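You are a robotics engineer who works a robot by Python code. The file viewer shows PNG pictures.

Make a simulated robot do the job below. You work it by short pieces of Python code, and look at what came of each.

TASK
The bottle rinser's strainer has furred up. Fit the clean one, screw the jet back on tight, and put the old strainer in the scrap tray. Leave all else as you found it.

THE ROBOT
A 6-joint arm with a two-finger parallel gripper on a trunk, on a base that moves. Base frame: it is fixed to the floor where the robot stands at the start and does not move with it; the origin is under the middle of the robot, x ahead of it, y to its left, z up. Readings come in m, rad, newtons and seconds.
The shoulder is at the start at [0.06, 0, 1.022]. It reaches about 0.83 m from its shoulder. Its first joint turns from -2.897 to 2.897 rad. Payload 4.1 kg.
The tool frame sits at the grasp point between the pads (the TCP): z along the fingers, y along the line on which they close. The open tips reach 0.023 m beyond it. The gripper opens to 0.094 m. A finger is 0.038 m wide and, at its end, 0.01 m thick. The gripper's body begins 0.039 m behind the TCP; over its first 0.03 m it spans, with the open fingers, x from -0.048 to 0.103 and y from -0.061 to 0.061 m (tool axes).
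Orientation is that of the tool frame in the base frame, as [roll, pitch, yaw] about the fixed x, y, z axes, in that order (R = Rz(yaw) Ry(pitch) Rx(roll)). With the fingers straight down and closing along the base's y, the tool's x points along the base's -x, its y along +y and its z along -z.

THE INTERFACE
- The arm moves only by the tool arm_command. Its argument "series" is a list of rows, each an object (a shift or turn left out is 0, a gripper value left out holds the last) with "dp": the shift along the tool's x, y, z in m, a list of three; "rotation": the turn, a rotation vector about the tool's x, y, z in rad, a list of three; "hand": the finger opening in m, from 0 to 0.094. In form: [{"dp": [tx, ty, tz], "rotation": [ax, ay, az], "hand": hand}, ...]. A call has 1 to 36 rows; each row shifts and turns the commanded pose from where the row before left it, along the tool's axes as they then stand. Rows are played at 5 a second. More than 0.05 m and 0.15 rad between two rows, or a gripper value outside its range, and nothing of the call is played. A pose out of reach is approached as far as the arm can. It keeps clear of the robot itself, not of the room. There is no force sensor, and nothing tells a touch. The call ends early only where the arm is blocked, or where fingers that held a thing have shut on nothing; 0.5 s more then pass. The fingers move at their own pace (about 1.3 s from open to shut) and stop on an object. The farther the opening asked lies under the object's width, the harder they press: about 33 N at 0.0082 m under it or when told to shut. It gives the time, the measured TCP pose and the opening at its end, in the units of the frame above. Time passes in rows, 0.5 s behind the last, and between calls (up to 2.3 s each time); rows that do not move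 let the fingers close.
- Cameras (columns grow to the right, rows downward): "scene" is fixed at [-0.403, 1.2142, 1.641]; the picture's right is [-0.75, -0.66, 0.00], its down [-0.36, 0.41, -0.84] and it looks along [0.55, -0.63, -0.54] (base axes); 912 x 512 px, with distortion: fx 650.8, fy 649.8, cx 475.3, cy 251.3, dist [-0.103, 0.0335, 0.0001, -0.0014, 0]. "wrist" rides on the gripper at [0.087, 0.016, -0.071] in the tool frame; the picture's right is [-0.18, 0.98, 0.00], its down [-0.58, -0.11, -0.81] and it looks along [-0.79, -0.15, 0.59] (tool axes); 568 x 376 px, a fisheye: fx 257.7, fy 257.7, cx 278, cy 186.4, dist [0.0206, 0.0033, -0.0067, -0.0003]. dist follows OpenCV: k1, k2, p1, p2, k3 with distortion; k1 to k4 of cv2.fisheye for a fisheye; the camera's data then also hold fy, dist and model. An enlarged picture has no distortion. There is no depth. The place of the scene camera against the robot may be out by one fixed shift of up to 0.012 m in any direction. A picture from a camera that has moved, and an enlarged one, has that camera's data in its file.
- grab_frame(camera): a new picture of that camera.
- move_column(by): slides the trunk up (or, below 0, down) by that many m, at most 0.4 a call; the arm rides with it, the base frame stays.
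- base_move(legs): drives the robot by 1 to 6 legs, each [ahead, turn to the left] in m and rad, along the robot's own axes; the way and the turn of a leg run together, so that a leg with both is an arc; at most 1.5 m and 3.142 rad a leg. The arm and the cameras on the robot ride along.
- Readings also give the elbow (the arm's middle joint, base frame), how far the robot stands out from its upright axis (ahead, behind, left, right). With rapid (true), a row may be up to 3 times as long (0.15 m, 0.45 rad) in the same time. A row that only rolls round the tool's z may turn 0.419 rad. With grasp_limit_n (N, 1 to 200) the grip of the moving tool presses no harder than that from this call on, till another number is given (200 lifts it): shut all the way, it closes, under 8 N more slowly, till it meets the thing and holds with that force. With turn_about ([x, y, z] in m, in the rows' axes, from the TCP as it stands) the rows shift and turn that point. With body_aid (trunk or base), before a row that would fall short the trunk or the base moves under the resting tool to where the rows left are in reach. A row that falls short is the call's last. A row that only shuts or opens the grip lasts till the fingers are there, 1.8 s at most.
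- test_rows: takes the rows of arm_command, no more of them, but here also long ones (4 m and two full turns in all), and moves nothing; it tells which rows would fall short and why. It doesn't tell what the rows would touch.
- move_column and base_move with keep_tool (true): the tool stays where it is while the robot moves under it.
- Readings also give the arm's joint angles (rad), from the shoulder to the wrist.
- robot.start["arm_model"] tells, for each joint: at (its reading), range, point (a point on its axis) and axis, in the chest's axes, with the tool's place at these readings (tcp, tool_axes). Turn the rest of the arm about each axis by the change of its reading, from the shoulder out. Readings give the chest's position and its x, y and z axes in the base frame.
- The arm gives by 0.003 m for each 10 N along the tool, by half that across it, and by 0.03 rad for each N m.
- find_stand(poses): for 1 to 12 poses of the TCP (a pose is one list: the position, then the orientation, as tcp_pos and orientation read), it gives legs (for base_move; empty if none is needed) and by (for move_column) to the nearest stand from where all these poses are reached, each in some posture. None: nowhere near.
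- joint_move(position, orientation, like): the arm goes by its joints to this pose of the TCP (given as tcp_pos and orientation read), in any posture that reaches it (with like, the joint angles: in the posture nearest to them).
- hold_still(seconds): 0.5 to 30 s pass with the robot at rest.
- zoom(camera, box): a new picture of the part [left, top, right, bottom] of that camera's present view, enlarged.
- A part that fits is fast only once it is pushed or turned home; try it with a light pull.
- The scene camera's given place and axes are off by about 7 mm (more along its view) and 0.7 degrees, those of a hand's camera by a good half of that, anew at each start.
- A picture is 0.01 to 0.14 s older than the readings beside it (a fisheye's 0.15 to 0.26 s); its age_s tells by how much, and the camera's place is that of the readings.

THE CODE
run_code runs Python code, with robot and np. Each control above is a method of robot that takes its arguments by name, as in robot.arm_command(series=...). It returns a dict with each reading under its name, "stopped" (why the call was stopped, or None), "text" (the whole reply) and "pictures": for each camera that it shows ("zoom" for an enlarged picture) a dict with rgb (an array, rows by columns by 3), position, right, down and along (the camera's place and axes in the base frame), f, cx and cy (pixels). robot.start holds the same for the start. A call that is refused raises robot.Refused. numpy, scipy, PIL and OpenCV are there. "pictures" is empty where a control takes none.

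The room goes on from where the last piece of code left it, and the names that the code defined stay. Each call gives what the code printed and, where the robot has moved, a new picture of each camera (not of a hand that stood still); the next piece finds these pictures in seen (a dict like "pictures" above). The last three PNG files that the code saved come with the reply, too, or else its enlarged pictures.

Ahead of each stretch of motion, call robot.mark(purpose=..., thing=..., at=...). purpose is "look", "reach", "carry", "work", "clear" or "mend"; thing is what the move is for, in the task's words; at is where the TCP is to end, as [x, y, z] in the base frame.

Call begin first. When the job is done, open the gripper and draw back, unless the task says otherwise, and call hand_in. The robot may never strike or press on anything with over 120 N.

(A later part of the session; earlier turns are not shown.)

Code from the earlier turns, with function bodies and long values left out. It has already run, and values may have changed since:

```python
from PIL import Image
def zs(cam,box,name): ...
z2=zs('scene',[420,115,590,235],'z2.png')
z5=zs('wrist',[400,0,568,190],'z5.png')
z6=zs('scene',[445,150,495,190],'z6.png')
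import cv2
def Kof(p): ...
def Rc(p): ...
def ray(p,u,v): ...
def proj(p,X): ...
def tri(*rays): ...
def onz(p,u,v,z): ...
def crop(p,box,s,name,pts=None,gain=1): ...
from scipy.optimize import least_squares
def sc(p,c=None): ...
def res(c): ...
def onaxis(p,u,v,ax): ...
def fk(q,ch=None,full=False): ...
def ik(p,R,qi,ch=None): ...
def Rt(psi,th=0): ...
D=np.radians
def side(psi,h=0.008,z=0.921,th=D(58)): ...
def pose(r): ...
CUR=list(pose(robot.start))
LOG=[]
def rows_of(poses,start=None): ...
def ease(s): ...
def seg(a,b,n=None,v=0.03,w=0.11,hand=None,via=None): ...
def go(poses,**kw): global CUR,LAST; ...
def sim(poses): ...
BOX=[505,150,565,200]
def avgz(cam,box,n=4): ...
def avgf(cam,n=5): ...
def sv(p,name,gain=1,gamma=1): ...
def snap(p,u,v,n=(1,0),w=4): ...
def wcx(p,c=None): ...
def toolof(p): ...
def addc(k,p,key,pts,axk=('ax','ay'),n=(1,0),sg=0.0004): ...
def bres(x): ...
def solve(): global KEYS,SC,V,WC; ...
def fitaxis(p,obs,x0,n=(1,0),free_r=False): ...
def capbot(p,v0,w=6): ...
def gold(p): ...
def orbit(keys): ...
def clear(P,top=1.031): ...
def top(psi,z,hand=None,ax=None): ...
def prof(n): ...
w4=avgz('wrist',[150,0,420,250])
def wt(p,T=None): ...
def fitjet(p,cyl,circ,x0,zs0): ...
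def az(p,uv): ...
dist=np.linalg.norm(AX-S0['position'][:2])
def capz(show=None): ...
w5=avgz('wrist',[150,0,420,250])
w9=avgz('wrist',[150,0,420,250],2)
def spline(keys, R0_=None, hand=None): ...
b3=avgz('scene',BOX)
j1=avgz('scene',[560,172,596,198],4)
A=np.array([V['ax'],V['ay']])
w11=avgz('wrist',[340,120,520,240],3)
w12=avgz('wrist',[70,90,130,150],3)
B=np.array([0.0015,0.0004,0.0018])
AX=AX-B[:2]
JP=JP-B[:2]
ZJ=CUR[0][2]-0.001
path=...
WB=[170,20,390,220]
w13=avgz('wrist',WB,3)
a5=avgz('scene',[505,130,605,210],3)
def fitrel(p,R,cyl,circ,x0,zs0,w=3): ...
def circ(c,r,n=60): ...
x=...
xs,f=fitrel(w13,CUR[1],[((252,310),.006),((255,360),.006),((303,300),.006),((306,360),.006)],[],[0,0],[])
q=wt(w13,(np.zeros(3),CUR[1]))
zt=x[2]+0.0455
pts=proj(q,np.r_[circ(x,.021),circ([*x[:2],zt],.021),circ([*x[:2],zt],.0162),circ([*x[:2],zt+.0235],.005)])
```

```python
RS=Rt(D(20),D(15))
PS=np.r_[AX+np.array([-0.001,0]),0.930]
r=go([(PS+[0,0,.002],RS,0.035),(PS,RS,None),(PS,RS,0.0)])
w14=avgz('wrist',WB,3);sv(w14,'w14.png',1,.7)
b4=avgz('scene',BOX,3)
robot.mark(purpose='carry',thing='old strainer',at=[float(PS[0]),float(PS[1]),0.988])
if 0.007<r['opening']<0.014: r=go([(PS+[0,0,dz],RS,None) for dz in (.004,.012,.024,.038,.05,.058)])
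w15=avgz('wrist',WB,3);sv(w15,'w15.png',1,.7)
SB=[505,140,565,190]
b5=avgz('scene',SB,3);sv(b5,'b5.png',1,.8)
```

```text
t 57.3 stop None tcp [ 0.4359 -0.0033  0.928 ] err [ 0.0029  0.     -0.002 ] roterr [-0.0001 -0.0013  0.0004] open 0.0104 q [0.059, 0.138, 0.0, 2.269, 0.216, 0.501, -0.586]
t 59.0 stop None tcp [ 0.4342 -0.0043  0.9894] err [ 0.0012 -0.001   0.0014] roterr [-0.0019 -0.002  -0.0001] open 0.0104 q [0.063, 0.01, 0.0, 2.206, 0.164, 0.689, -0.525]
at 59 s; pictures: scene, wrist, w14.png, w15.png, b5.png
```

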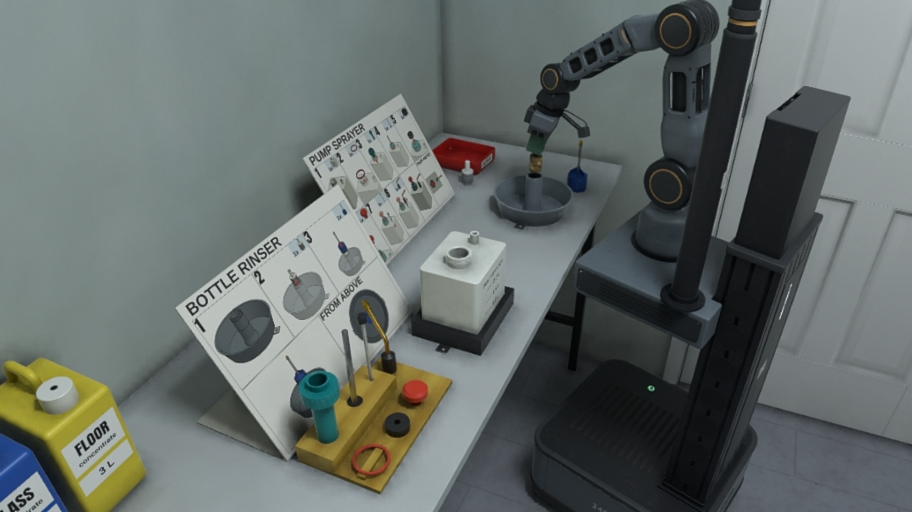

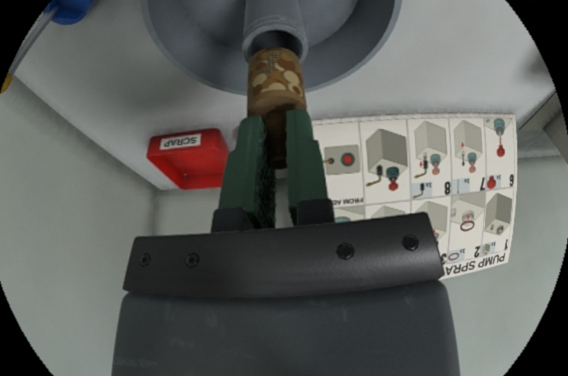

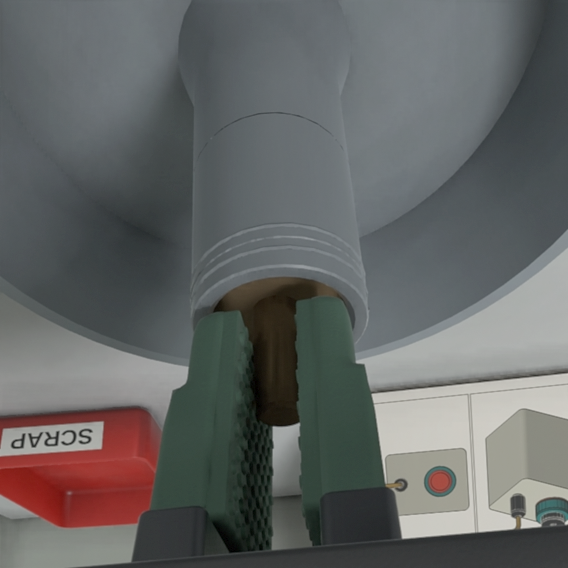

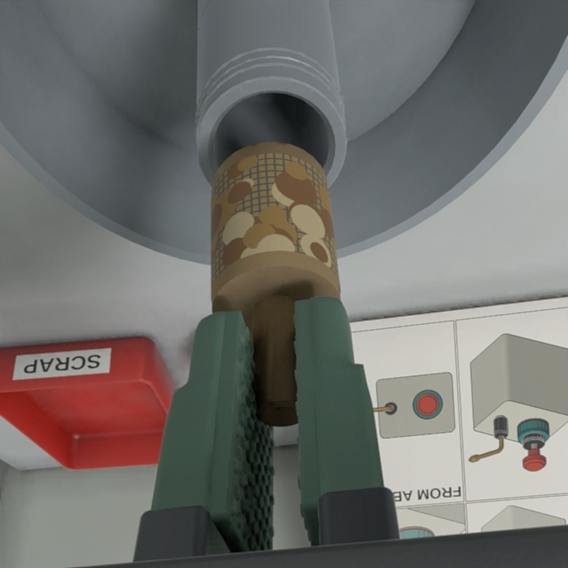

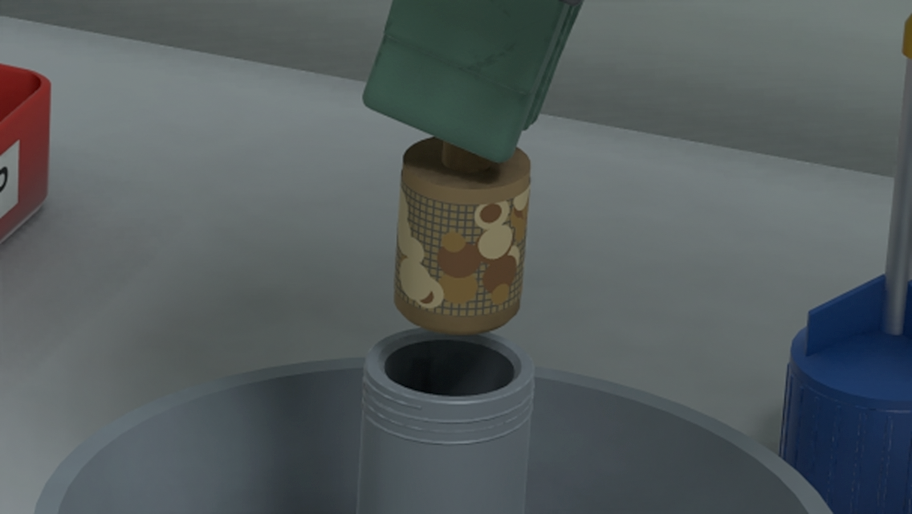

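```python
ZT=0.800
nb=onz(sc(z6),535,326,ZT);print(nb,onaxis(sc(z6),535,177,nb[:2]))
zr=onaxis(sc(z6),535,177,nb[:2])[2]
TC=[onz(sc(z2),*uv,zr) for uv in((334,210),(414,141),(220,99))];TC.append(TC[0]+TC[2]-TC[1]);print(np.array(TC))
wf=avgf('wrist',2)
TP=np.array([0.724,-0.112])
crop(wf,[120,100,260,210],6,'c.png',pts=proj(wcx(wf),np.array(TC+[np.r_[TP,ZT]])),gain=1.5)
print(tri(ray(sc(z6),423,146),ray(wcx(w11),328,385),ray(wcx(w9),366,419),ray(wcx(z5),244.5,542)))
path=spline([[0,*CUR[0],20,15],[2,0.465,-0.018,.992,19,15],[8,.66,-.095,.975,9,15],[11,TP[0]-.002,TP[1],.935,5,15],[14,*TP,.886,5,15],[16,*TP,.879,5,15]])
sim(path);print(robot.test_rows(series=rows_of(path))['text'])
```

```text
[ 0.6708 -0.0565  0.8   ] [ 0.671  -0.0563  0.8365]
[[ 0.6711 -0.0581  0.8365]
 [ 0.7006 -0.1792  0.8365]
 [ 0.851  -0.1431  0.8365]
 [ 0.8215 -0.022   0.8365]]
(array([0.6581, 0.0018, 0.866 ]), [np.float64(0.0044908436179954625), np.float64(0.0032033949145236352), np.float64(0.007725254438403366), np.float64(0.0023147200174504045)])
[ 0.4469 -0.0099  0.9908] [ 0.0722  0.0487  0.      2.1578  0.1625  0.701  -0.5266] 0.0 0.41 wrist [ 0.4037 -0.0253  1.1618]
[ 0.465 -0.018  0.992] [ 0.0895  0.1008  0.      2.0912  0.1619  0.7162 -0.5309] 0.0 0.47 wrist [ 0.4217 -0.0329  1.163 ]
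[ 0.4901 -0.0289  0.9914] [ 0.1096  0.1757  0.      1.9982  0.1594  0.7343 -0.5292] 0.0 0.57 wrist [ 0.4466 -0.043   1.1624]
[ 0.5227 -0.0425  0.9898] [ 0.1308  0.2733  0.      1.8718  0.1527  0.762  -0.5157] 0.0 0.69 wrist [ 0.4787 -0.0555  1.1608]
[ 0.5592 -0.0575  0.9873] [ 0.1498  0.3852  0.      1.7189  0.1423  0.801  -0.491 ] 0.0 0.85 wrist [ 0.5149 -0.0691  1.1582]
[ 0.5966 -0.0723  0.9839] [ 0.1649  0.504   0.      1.5474  0.1296  0.8508 -0.4583] 0.0 1.02 wrist [ 0.5518 -0.0823  1.1549]
[ 0.6313 -0.0853  0.9798] [ 0.1756  0.6224  0.      1.3687  0.1165  0.9082 -0.4222] 0.0 1.1 wrist [ 0.5862 -0.0938  1.1507]
[ 0.66  -0.095  0.975] [ 0.1814  0.7307  0.      1.2006  0.1048  0.9653 -0.3876] 0.0 1.04 wrist [ 0.6148 -0.1022  1.146 ]
[ 0.6867 -0.1028  0.9657] [ 0.184   0.8482  0.      1.0235  0.0932  1.022  -0.3504] 0.0 0.99 wrist [ 0.6413 -0.1086  1.1366]
[ 0.7108 -0.1093  0.9508] [ 0.1853  0.9788  0.      0.8322  0.0827  1.0802 -0.3147] 0.0 0.8 wrist [ 0.6652 -0.1138  1.1217]
[ 0.722 -0.112  0.935] [ 0.1854  1.0578  0.      0.7334  0.0784  1.0991 -0.2995] 0.0 0.7 wrist [ 0.6764 -0.116   1.106 ]
[ 0.7231 -0.112   0.917 ] [ 0.1851  1.0797  0.      0.746   0.0798  1.0646 -0.3022] 0.0 0.71 wrist [ 0.6775 -0.116   1.088 ]
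[ 0.7238 -0.112   0.8979] [ 0.1849  1.1037  0.      0.758   0.0814  1.0286 -0.3053] 0.0 0.72 wrist [ 0.6781 -0.116   1.0689]
[ 0.724 -0.112  0.886] [ 0.1848  1.1194  0.      0.7642  0.0825  1.0069 -0.3074] 0.0 0.73 wrist [ 0.6784 -0.116   1.057 ]
[ 0.724  -0.112   0.8811] [ 0.1848  1.1257  0.      0.767   0.083   0.9978 -0.3083] 0.0 0.73 wrist [ 0.6784 -0.116   1.0521]
[ 0.724 -0.112  0.879] [ 0.1848  1.1285  0.      0.7681  0.0832  0.9939 -0.3086] 0.0 0.73 wrist [ 0.6784 -0.116   1.05  ]
every row is in reach
at 59 s; pictures: scene, wrist, c.png
```

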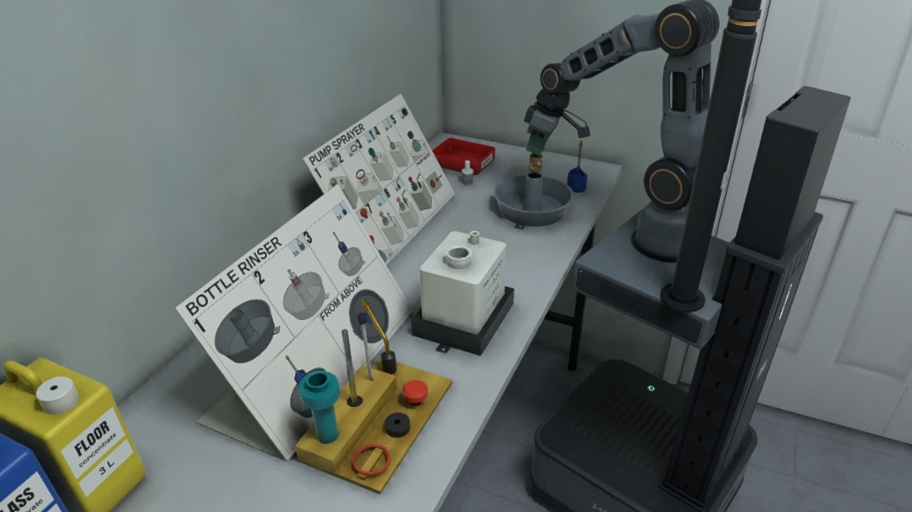

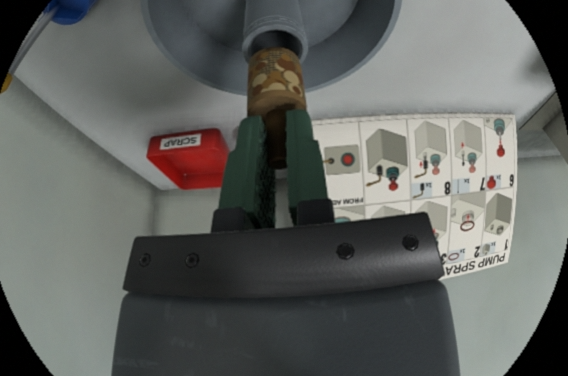

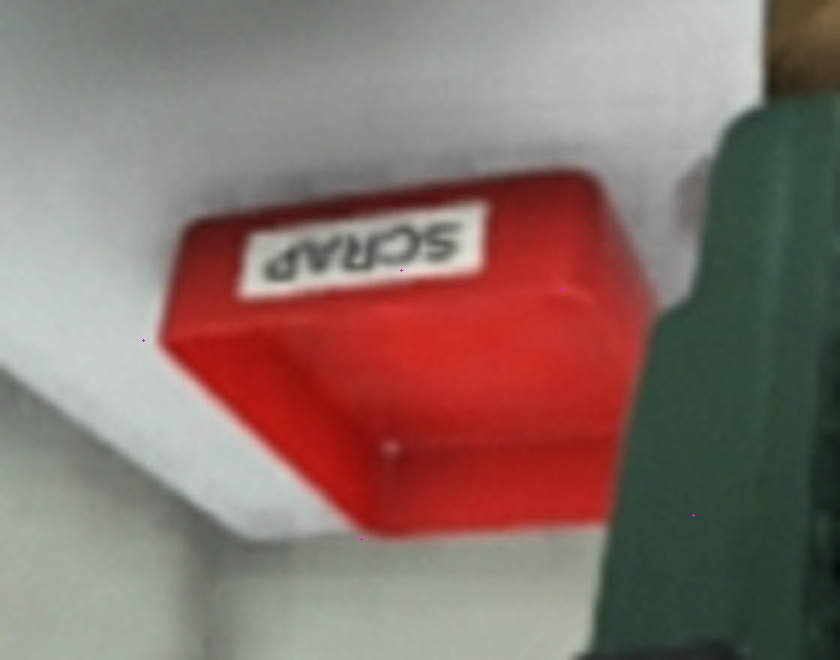

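```python
robot.mark(purpose='carry',thing='old strainer',at=[float(x) for x in path[-1][0]])
r=go(path)
w16=avgz('wrist',WB,3);sv(w16,'w16.png',1,.7)
w17=avgz('wrist',[380,40,560,200],3);sv(w17,'w17.png',1,.7)
a6=avgz('scene',[430,125,510,190],3);sv(a6,'a6.png',1,.7)
```

```text
t 62.5 stop None tcp [ 0.7244 -0.1123  0.8796] err [ 0.0004 -0.0003  0.0006] roterr [ 0.0056 -0.0017 -0.0002] open 0.0104 q [0.188, 1.136, 0.0, 0.752, 0.089, 1.002, -0.312]
at 63 s; pictures: scene, wrist, w16.png, w17.png, a6.png
```

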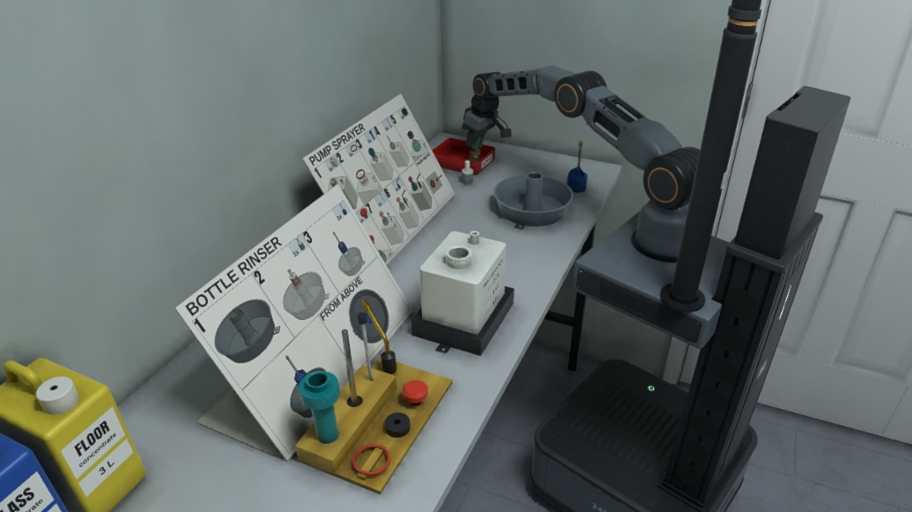

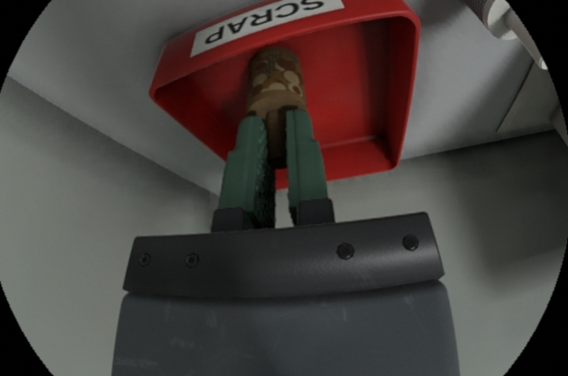

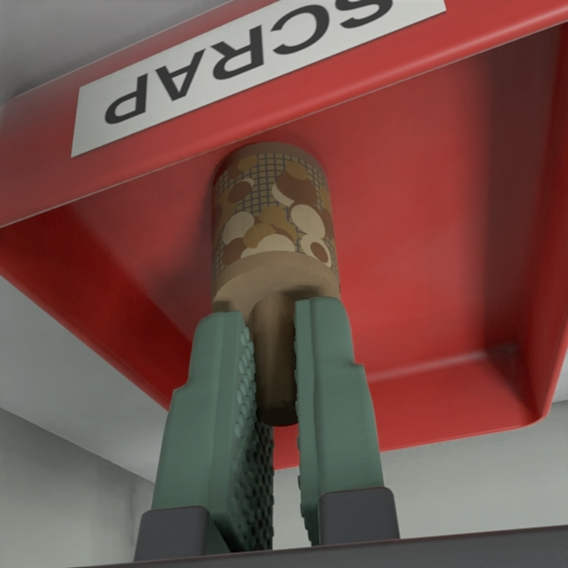

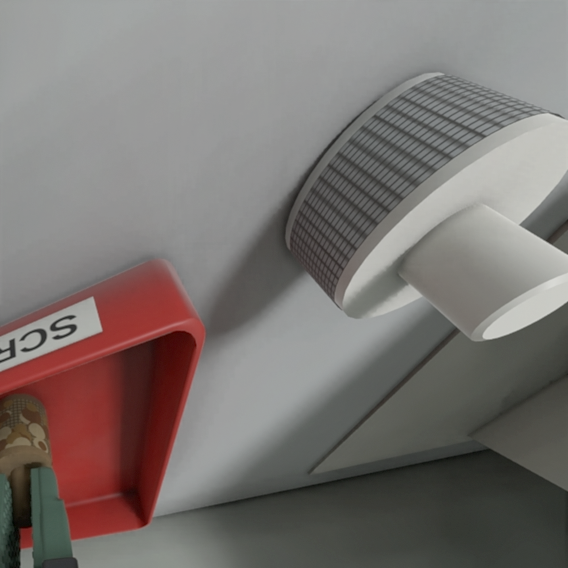

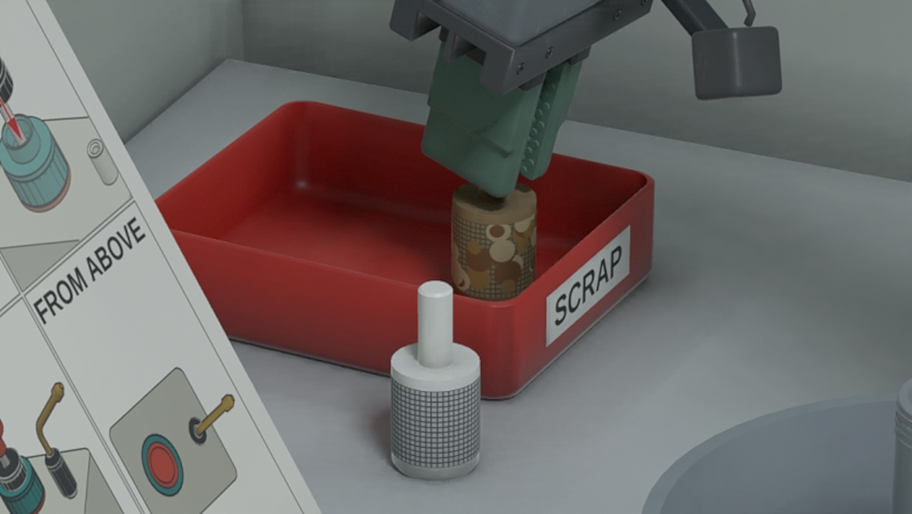

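```python
print(onaxis(sc(a6),494,204,TP),onaxis(sc(a6),435.5,362,np.array([.657,-.002])))
print(tri(ray(sc(a6),435,287),ray(wcx(w17),527,307)))
print(tri(ray(wcx(w11),328,385),ray(wcx(w17),527,307)))
print(tri(ray(sc(a6),435,287),ray(wt(w17,CUR),527,307)))
print(tri(ray(sc(a6),505,303),ray(wt(w17,CUR),198,324)))
```

```text
[ 0.7238 -0.1122  0.8416] [ 0.6568 -0.0022  0.8394]
(array([ 0.6581, -0.0041,  0.8665]), [np.float64(0.000722800234359301), np.float64(0.0007228002343593531)])
(array([ 0.659 , -0.0004,  0.8639]), [np.float64(4.440987801418373e-06), np.float64(4.4409878015320845e-06)])
(array([ 0.6573, -0.0031,  0.8671]), [np.float64(0.000749359088752), np.float64(0.000749359088752141)])
(array([ 0.6682, -0.0537,  0.8396]), [np.float64(0.0003964804107700474), np.float64(0.00039648041077009215)])
at 63 s; pictures: none, as the robot has not moved
```

```python
robot.mark(purpose='clear',thing='old strainer',at=[float(TP[0]),float(TP[1]),0.878])
r=go([(np.r_[TP,.878],CUR[1],None),(np.r_[TP,.878],CUR[1],0.035)])
ST=np.array([0.6573,-0.0025])
path=spline([[0,*TP,.878,5,15],[1,*TP,.888,5,15],[3,TP[0]-.003,TP[1]+.003,.918,6,15],[5,.695,-.063,.927,12,15],[8,ST[0]+.001,ST[1]-.003,.914,19,15],[9,*ST,.9,20,15],[11,*ST,.881,20,15]])
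robot.mark(purpose='reach',thing='clean strainer',at=[float(ST[0]),float(ST[1]),0.874])
r=go(path)
w18=avgz('wrist',WB,3);sv(w18,'w18.png',1,.7)
a7=avgz('scene',[430,125,510,190],3);sv(a7,'a7.png',1,.7)
```

```text
t 63.6 stop None tcp [ 0.7246 -0.1126  0.8775] err [ 0.0006 -0.0006 -0.0005] roterr [ 0.0056 -0.0017 -0.0002] open 0.0344 q [0.188, 1.138, 0.0, 0.752, 0.089, 1.0, -0.312]
t 66.3 stop None tcp [ 0.6581 -0.003   0.8799] err [ 0.0008 -0.0005 -0.0011] roterr [-0.001  -0.0017 -0.0009] open 0.0344 q [0.033, 0.826, 0.0, 1.333, 0.141, 0.742, -0.471]
at 66 s; pictures: scene, wrist, w18.png, a7.png
```

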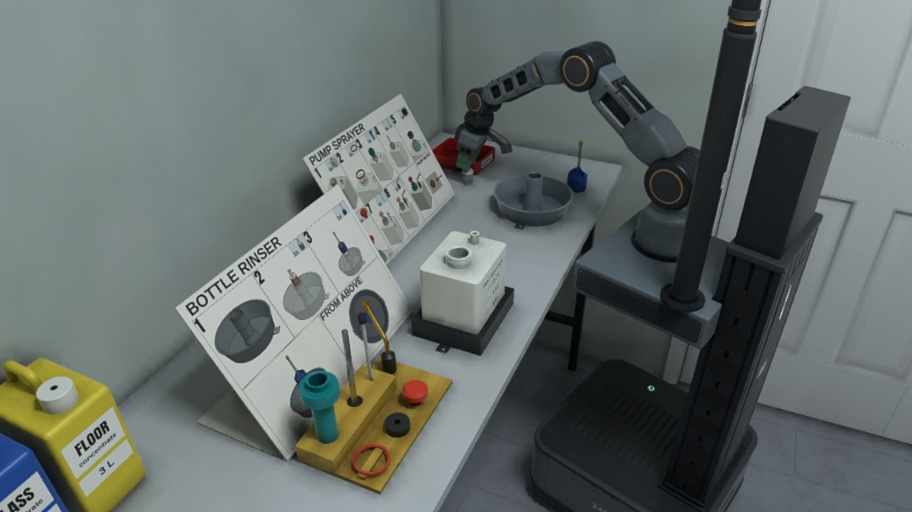

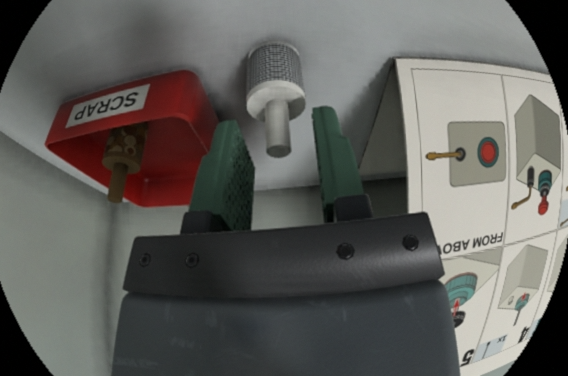

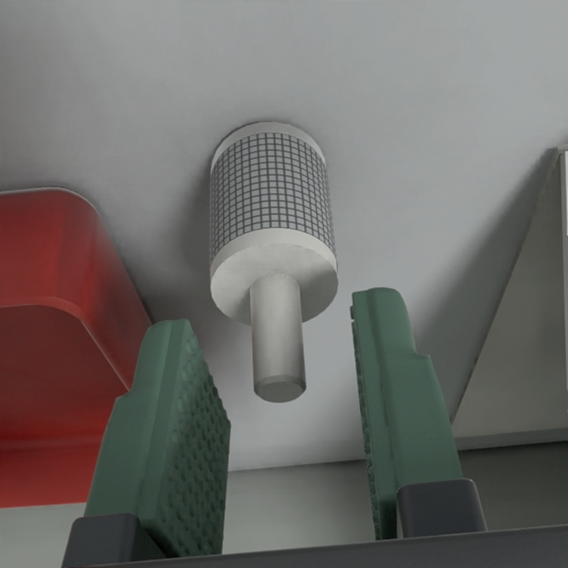

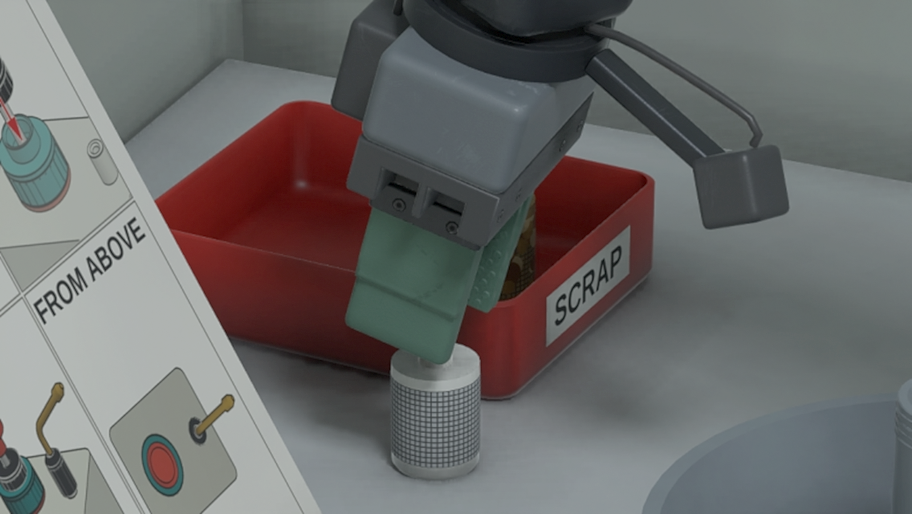

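```python
xs,f=fitrel(w18,CUR[1],[((252,335),.006),((253,370),.006),((303,335),.006),((305,370),.006),((210,230),.0155),((335,235),.0155)],[],[0,0],[]);print(xs,f)
assert np.linalg.norm(xs)<0.005
PG=np.r_[ST+xs,0.877]
r=go([(PG,RS,0.035),(PG,RS,None),(PG,RS,0.0)])
w19=avgz('wrist',WB,3);sv(w19,'w19.png',1,.7)
path=spline([[0,*PG,20,15],[1,*PG[:2],.886,20,15],[3,PG[0]-.01,PG[1],.93,20,15],[6,.585,-.003,.985,20,15],[10,.462,-.003,.998,20,15],[12,AX[0]+.002,AX[1],.992,20,15],[14,*AX,.982,20,15]])
robot.mark(purpose='carry',thing='clean strainer',at=[float(AX[0]),float(AX[1]),0.93])
if 0.007<r['opening']<0.014: r=go(path)
w20=avgz('wrist',WB,3);sv(w20,'w20.png',1,.7)
b6=avgz('scene',SB,4);sv(b6,'b6.png',1,.8)
```

```text
[-0.002  -0.0006] [-0.15 -0.15 -0.09 -0.13  0.12  0.06]
t 67.7 stop None tcp [ 0.6562 -0.004   0.8762] err [ 0.0009 -0.0009 -0.0008] roterr [-0.001  -0.0017 -0.0009] open 0.0104 q [0.035, 0.827, 0.0, 1.342, 0.143, 0.731, -0.476]
t 70.8 stop None tcp [ 0.4327 -0.0053  0.982 ] err [-0.0013 -0.002   0.    ] roterr [ 0.0009 -0.0009 -0.0023] open 0.0104 q [0.059, 0.021, 0.0, 2.217, 0.166, 0.667, -0.524]
at 71 s; pictures: scene, wrist, w19.png, w20.png, b6.png
```

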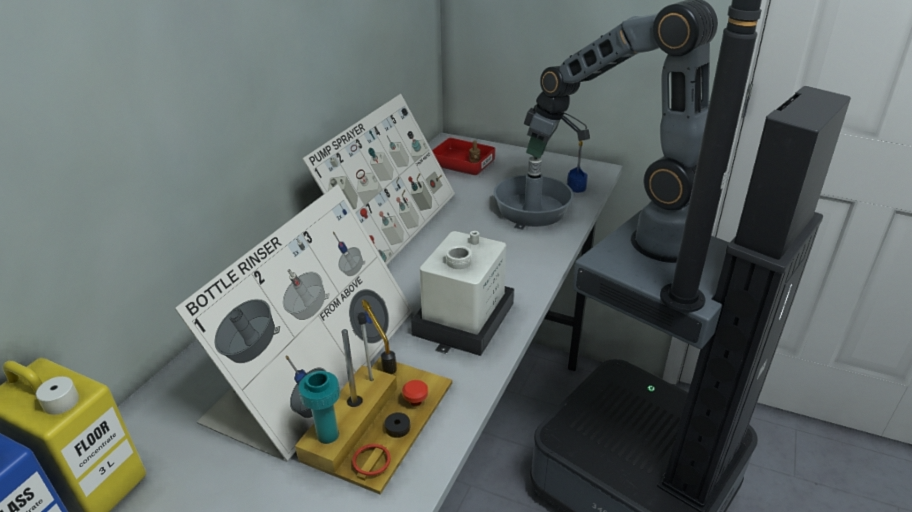

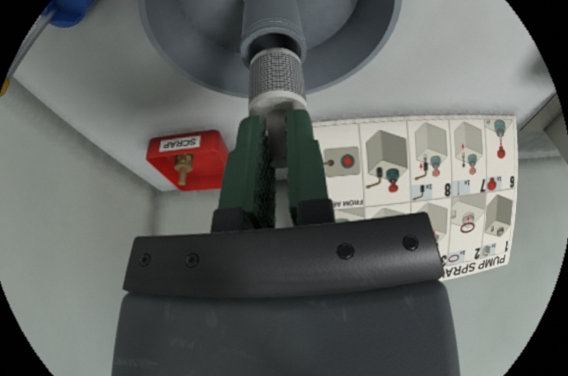

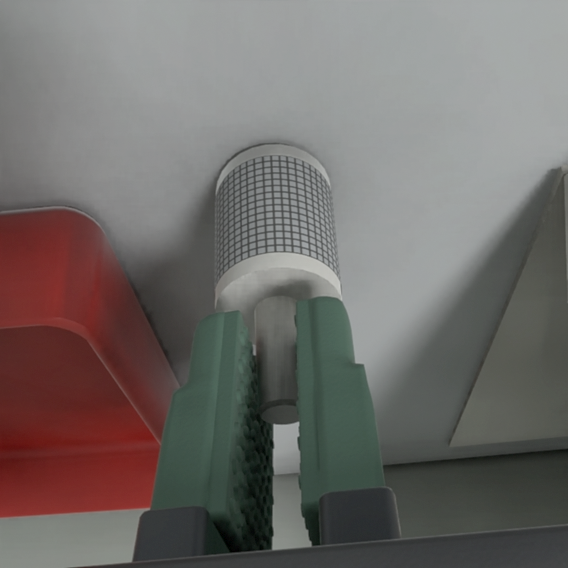

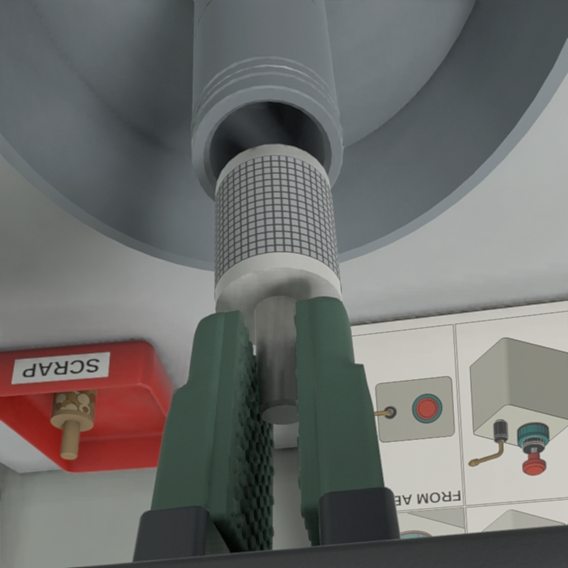

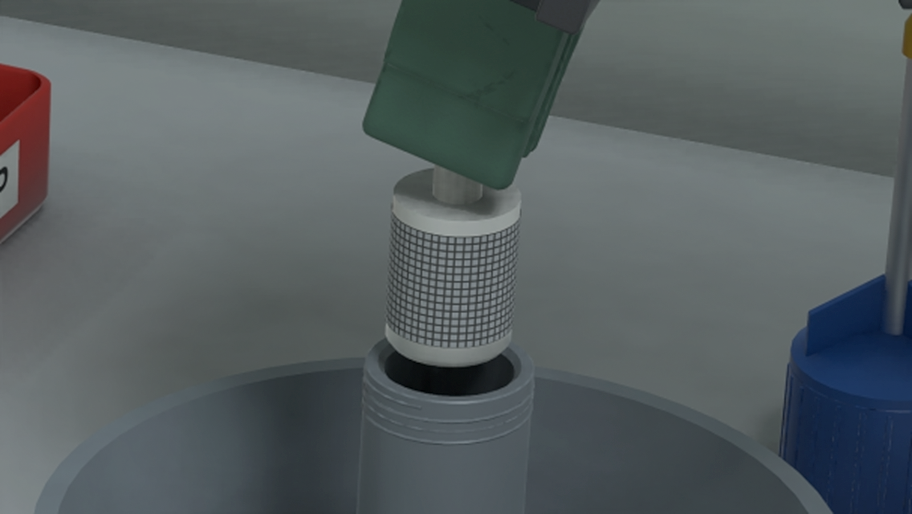

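```python
def midaz(q,p,l,r_,w=3):
    a=[]
    for uv in (l,r_):
        s=snap(p,*uv,w=w);o,d=ray(q,*s);a.append(np.arctan2(d[1],d[0]))
    return np.mean(a),abs(a[0]-a[1])/2
qs=sc(b6);qw=wt(w20,(np.zeros(3),CUR[1]));dw=np.linalg.norm(qw['position'][:2])
for n,l,r_ in (('str top',(392,205),(521,210)),('str bot',(385,330),(513,336)),('col',(360,440),(528,445)),('col2',(358,490),(526,495))):
    a,h=midaz(qs,b6,l,r_);print('scene',n,round((a+0.9595)*dist*1000,2),round(h*dist*1000,2))
for n,l,r_ in (('str top',(215,295),(342,283)),('str bot',(216,190),(331,182)),('col',(194,50),(331,45)),('neck',(191,150),(343,142))):
    a,h=midaz(qw,w20,l,r_);print('wrist',n,round(a,4),round(a*dw*1000,2),round(np.sin(h)*dw*1000,2))
print(onaxis(qs,458,194,A))
```

```text
scene str top -13.94 15.35
scene str bot -13.92 15.46
scene col -14.75 20.95
scene col2 -14.75 21.01
wrist str top 0.2051 22.01 15.4
wrist str bot 0.2086 22.39 15.28
wrist col 0.2002 21.49 20.83
wrist neck 0.2004 21.51 20.79
[ 0.4339 -0.0025  0.9454]
at 71 s; pictures: none, as the robot has not moved
```

```python
PI=AX+np.array([-0.0007,-0.0008])
robot.mark(purpose='work',thing='clean strainer',at=[float(PI[0]),float(PI[1]),0.9295])
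r=go([(np.r_[PI,z],RS,None) for z in (.980,.977,.974,.971,.968)])
b7=avgz('scene',SB,2);sv(b7,'b7.png',1,.8)
if r['tcp_pos'][2]-0.968<0.002 and not r['stopped']:
    r=go([(np.r_[PI,z],RS,None) for z in (.963,.956,.949,.942,.936,.932,.9295)])
w21=avgz('wrist',WB,3);sv(w21,'w21.png',1,.7)
b8=avgz('scene',BOX,3);sv(b8,'b8.png',1,.8)
```

```text
t 72.2 stop None tcp [ 0.4326 -0.0031  0.9679] err [-0.0007  0.001  -0.0001] roterr [ 0.0002  0.0041 -0.0031] open 0.0104 q [0.061, 0.056, 0.0, 2.229, 0.176, 0.628, -0.539]
t 73.8 stop None tcp [ 0.4325 -0.0048  0.9312] err [-0.0008 -0.0007  0.0017] roterr [-0.0025 -0.0033 -0.0034] open 0.0104 q [0.059, 0.131, 0.0, 2.272, 0.211, 0.503, -0.579]
at 74 s; pictures: scene, wrist, b7.png, w21.png, b8.png
```

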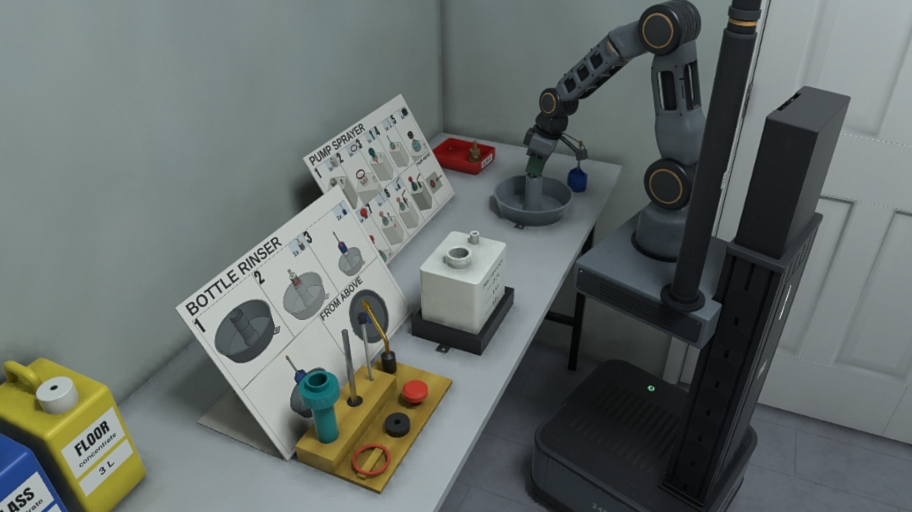

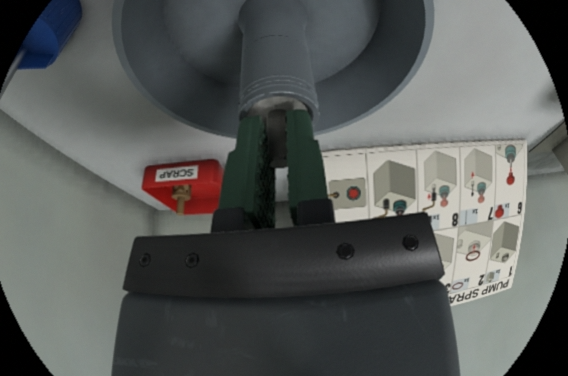

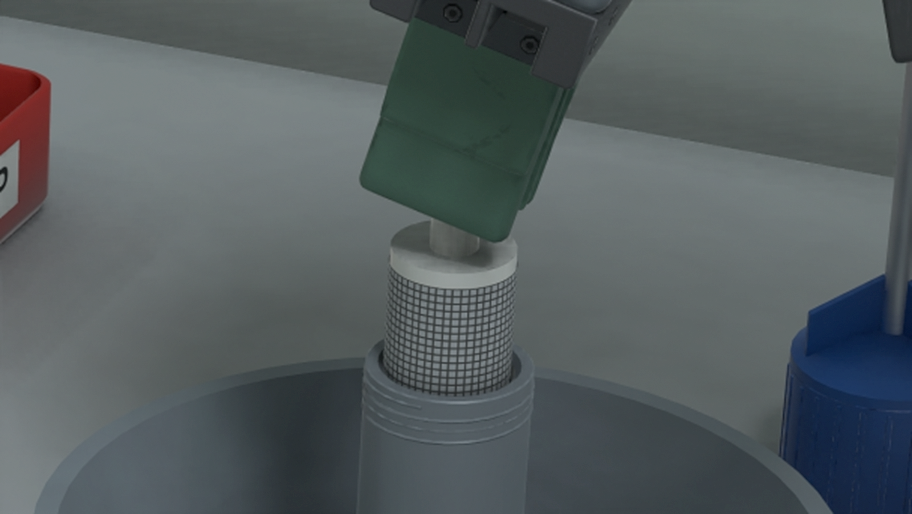

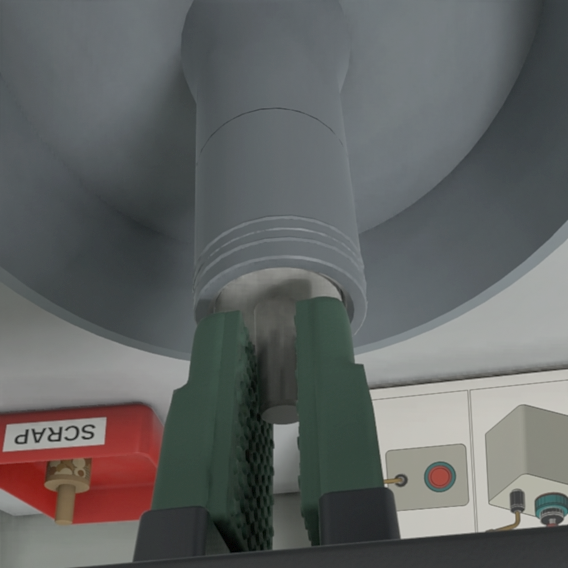

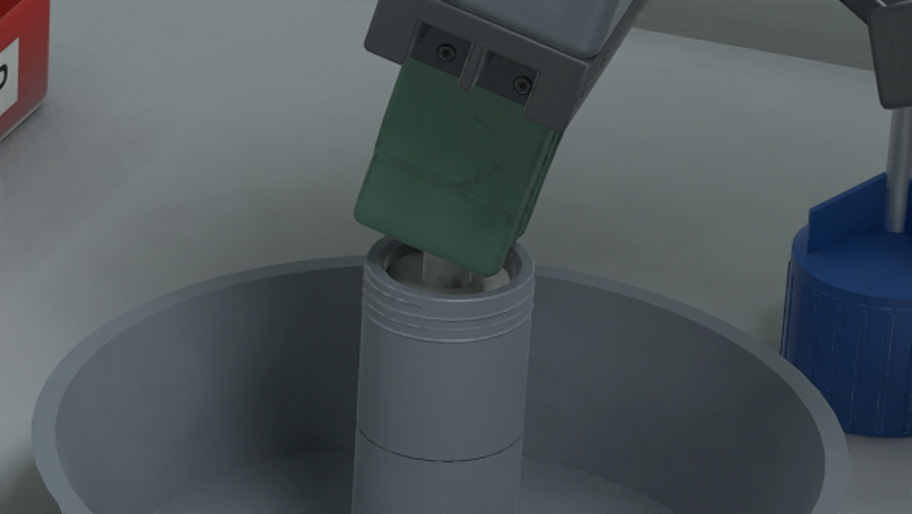

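```python
r=go([(np.r_[PI,.927],RS,None),(np.r_[PI,.927],RS,None),(np.r_[PI,.927],RS,None)])
b9=avgz('scene',BOX,4)
w22=avgz('wrist',WB,3);sv(w22,'w22.png',1,.7)
ims=[cv2.resize((255*(p['rgb'][200:330,370:530]/255.)**.6).astype(np.uint8),None,fx=3,fy=3,interpolation=cv2.INTER_CUBIC) for p in (b3,b8,b9)]
Image.fromarray(np.hstack(ims)).save('c.png')
for p in (b8,b9): print(snap(p,430,252,n=(-.4,1),w=6),snap(p,447,289,n=(0,1),w=4))
print(snap(b3,450,289,n=(0,1),w=4))
```

```text
t 74.5 stop None tcp [ 0.4326 -0.0048  0.9311] err [-0.0007 -0.0007  0.0041] roterr [-0.0007 -0.0026 -0.0029] open 0.0104 q [0.061, 0.134, 0.0, 2.271, 0.213, 0.503, -0.583]
(np.float64(429.48005305310426), np.float64(253.29986736723933)) (np.float64(447.0), np.float64(292.99999999999994))
(np.float64(429.2572186472918), np.float64(253.8569533817705)) (np.float64(447.0), np.float64(288.79999999999995))
(np.float64(450.0), np.float64(292.99999999999994))
at 75 s; pictures: scene, wrist, w22.png, c.png
```

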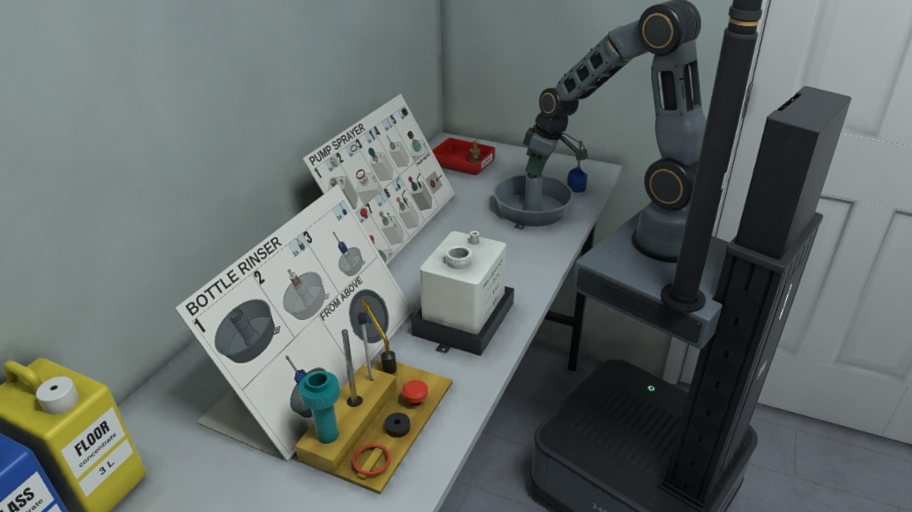

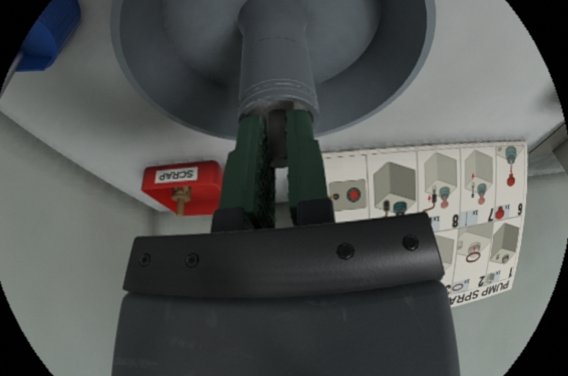

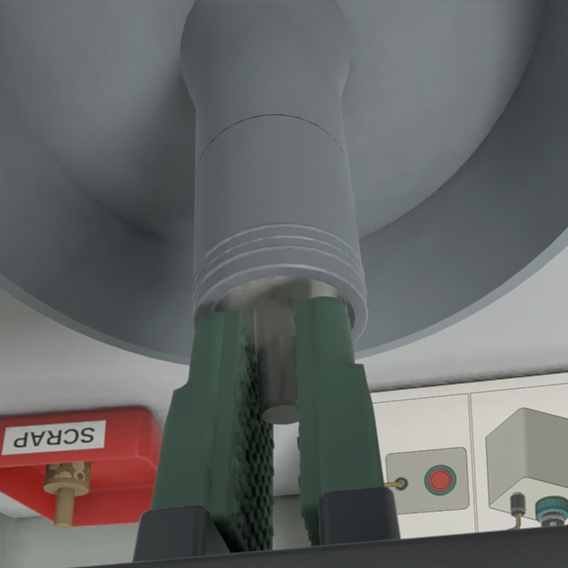

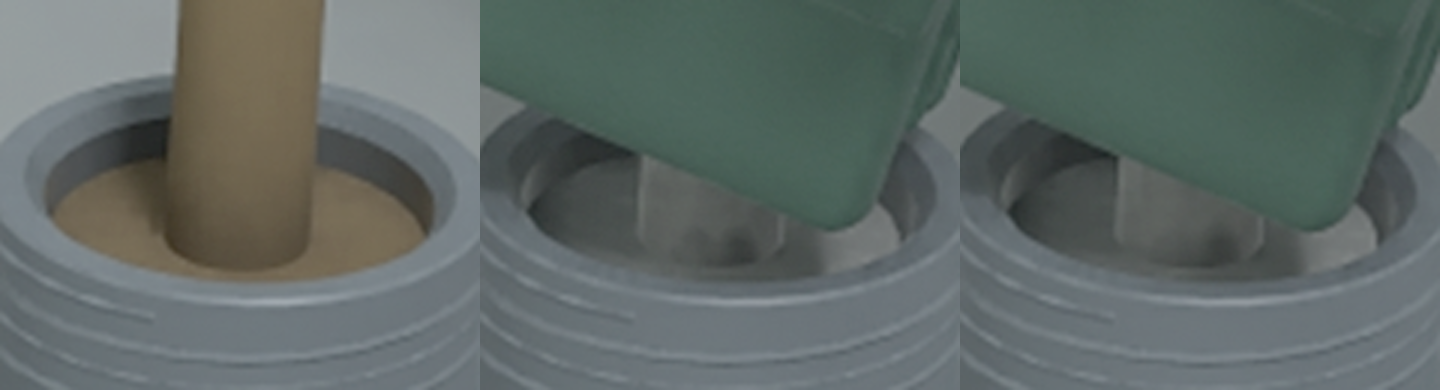

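```python
robot.mark(purpose='clear',thing='clean strainer',at=[float(PI[0]),float(PI[1]),0.931])
r=go([(np.r_[PI,.931],RS,None),(np.r_[PI,.931],RS,0.035)])
path=spline([[0,*PI,.931,20,15],[1,*PI,.941,20,15],[3,PI[0],PI[1]-.003,.974,11,13],[6,.429,-.05,.995,-11,8],[10,JP[0]+.002,-.165,.995,-42,1],[12,*JP,.978,-58,0],[15,*JP,.94,-79,0],[17,*JP,ZJ+.0005,-86,0]])
print([round(float(np.linalg.norm(x['rotation'])),2) for x in rows_of(path)])
robot.mark(purpose='reach',thing='jet',at=[float(x) for x in path[-1][0]])
r=go(path+[path[-1]])
w23=avgz('wrist',[150,0,420,250],3);sv(w23,'w23.png',1,.7)
b10=avgz('scene',BOX,3);sv(b10,'b10.png',1,.8)
j2=avgz('scene',[555,130,605,195],3);sv(j2,'j2.png',1,.8)
```

```text
t 75.6 stop None tcp [ 0.4327 -0.0048  0.9311] err [-0.0006 -0.0007  0.0001] roterr [-0.0007 -0.0026 -0.0029] open 0.0346 q [0.061, 0.131, 0.0, 2.272, 0.213, 0.503, -0.583]
[0.0, 0.06, 0.11, 0.12, 0.14, 0.14, 0.14, 0.14, 0.14, 0.14, 0.14, 0.14, 0.14, 0.13, 0.1, 0.07, 0.05]
t 79.4 stop None tcp [ 0.4127 -0.1807  0.9254] err [-0.0008 -0.0003  0.0007] roterr [ 0.     -0.0006  0.0014] open 0.0346 q [0.475, 0.304, 0.0, 2.028, 0.003, 0.81, 1.023]
at 79 s; pictures: scene, wrist, w23.png, b10.png, j2.png
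```

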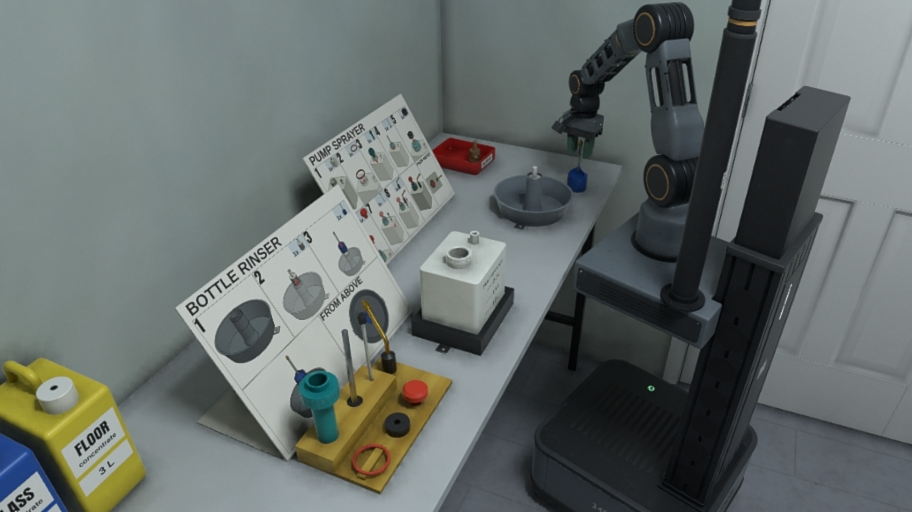

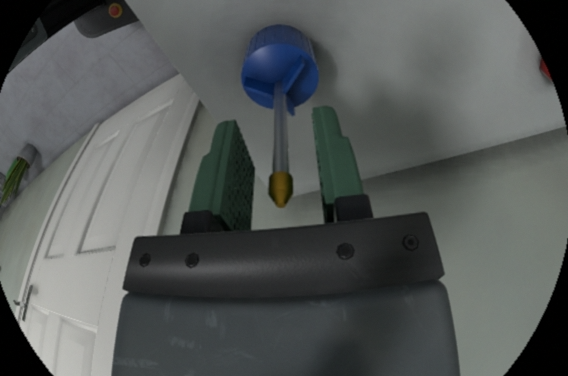

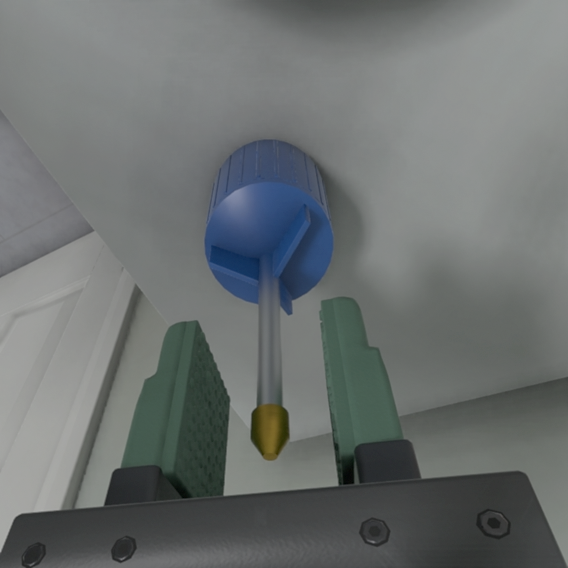

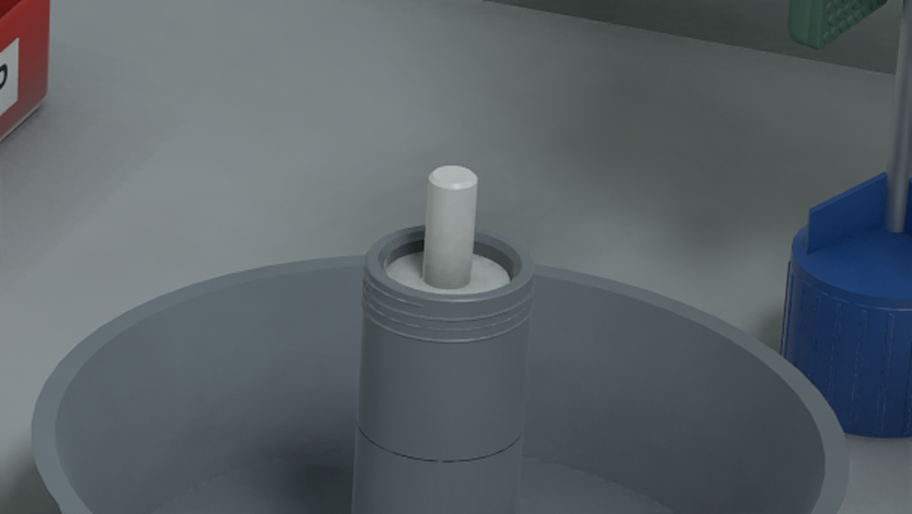

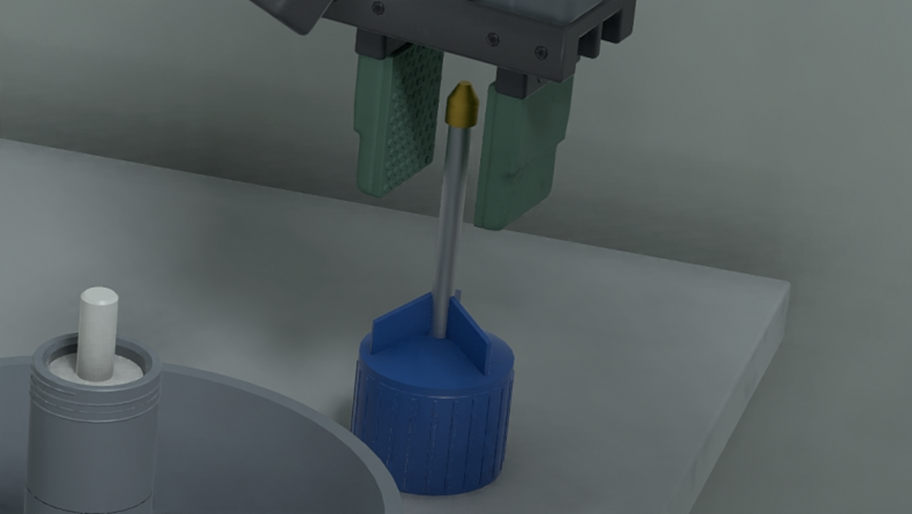

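```python
def jetrel(p,tip,cb,ct):
    q=wt(p);obs=[snap(p,271,tip,n=(0,1),w=3),snap(p,268,cb,n=(0,1),w=3),snap(p,ct[0],ct[1],n=(0,1),w=3)]
    return np.array([o[1] for o in obs])
def model(dx,dz):
    return proj(wt(w23),np.array([[dx-.002,0,-.0197+dz],[dx+.0265,.005,.124+dz],[dx+.0265,.005,.082+dz]]))[:,1]
Jm=np.c_[(model(.001,0)-model(0,0)),(model(0,.001)-model(0,0))]
ref=jetrel(w5,474,142,(262,186));now=jetrel(w23,460,140,(268,181));print(ref,now,model(0,0),Jm)
print(np.linalg.lstsq(Jm,now-ref,rcond=None)[0],np.linalg.lstsq(Jm,jetrel(w4,472,139,(262,182))-ref,rcond=None)[0])
print(fitjet(w23,[((258,340),.0038),((281,340),.0038),((257,390),.0038),((282,390),.0038),((213,195),.0271),((209,212),.0271),((324,185),.0271),((328,205),.0271)],[],[0,0],[]))
```

```text
[475.8 141.  185.7] [460.2 138.9 181.5] [475.1218 142.7336 187.544 ] [[-1.8335 -3.2613]
 [-2.7243 -0.9063]
 [-2.9504 -1.2464]]
[-0.8982  5.2959] [ 1.1586 -0.4064]
(array([-0.0023, -0.0003]), array([ 0.2 ,  0.03,  0.37, -0.01, -0.66,  0.32,  0.11,  0.13]))
at 79 s; pictures: none, as the robot has not moved
```

```python
r=robot.hold_still(seconds=0.5);print(r['t'],r['tcp_pos'])
w23=avgz('wrist',[150,0,420,250],3);sv(w23,'w23.png',1,.7)
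def jetauto(p):
    im=p['rgb'].astype(float);m=(im[...,2]-im[...,0])/(im[...,2]+im[...,0]+5)
    cb=np.where(m[:,264:272].mean(1)>0.3)[0].min()
    tip=np.where(m[:490,269:274].mean(1)<-0.3)[0].max()
    return jetrel(p,tip,cb,(268,cb+43))
now=jetauto(w23);print(now,ref,np.linalg.lstsq(Jm,now-ref,rcond=None)[0])
```

```text
79.9 [0.4127, -0.1808, 0.9258]
[466.8 151.7 194.5] [475.8 141.  185.7] [-5.705   5.9845]
at 80 s; pictures: scene, wrist, w23.png
```

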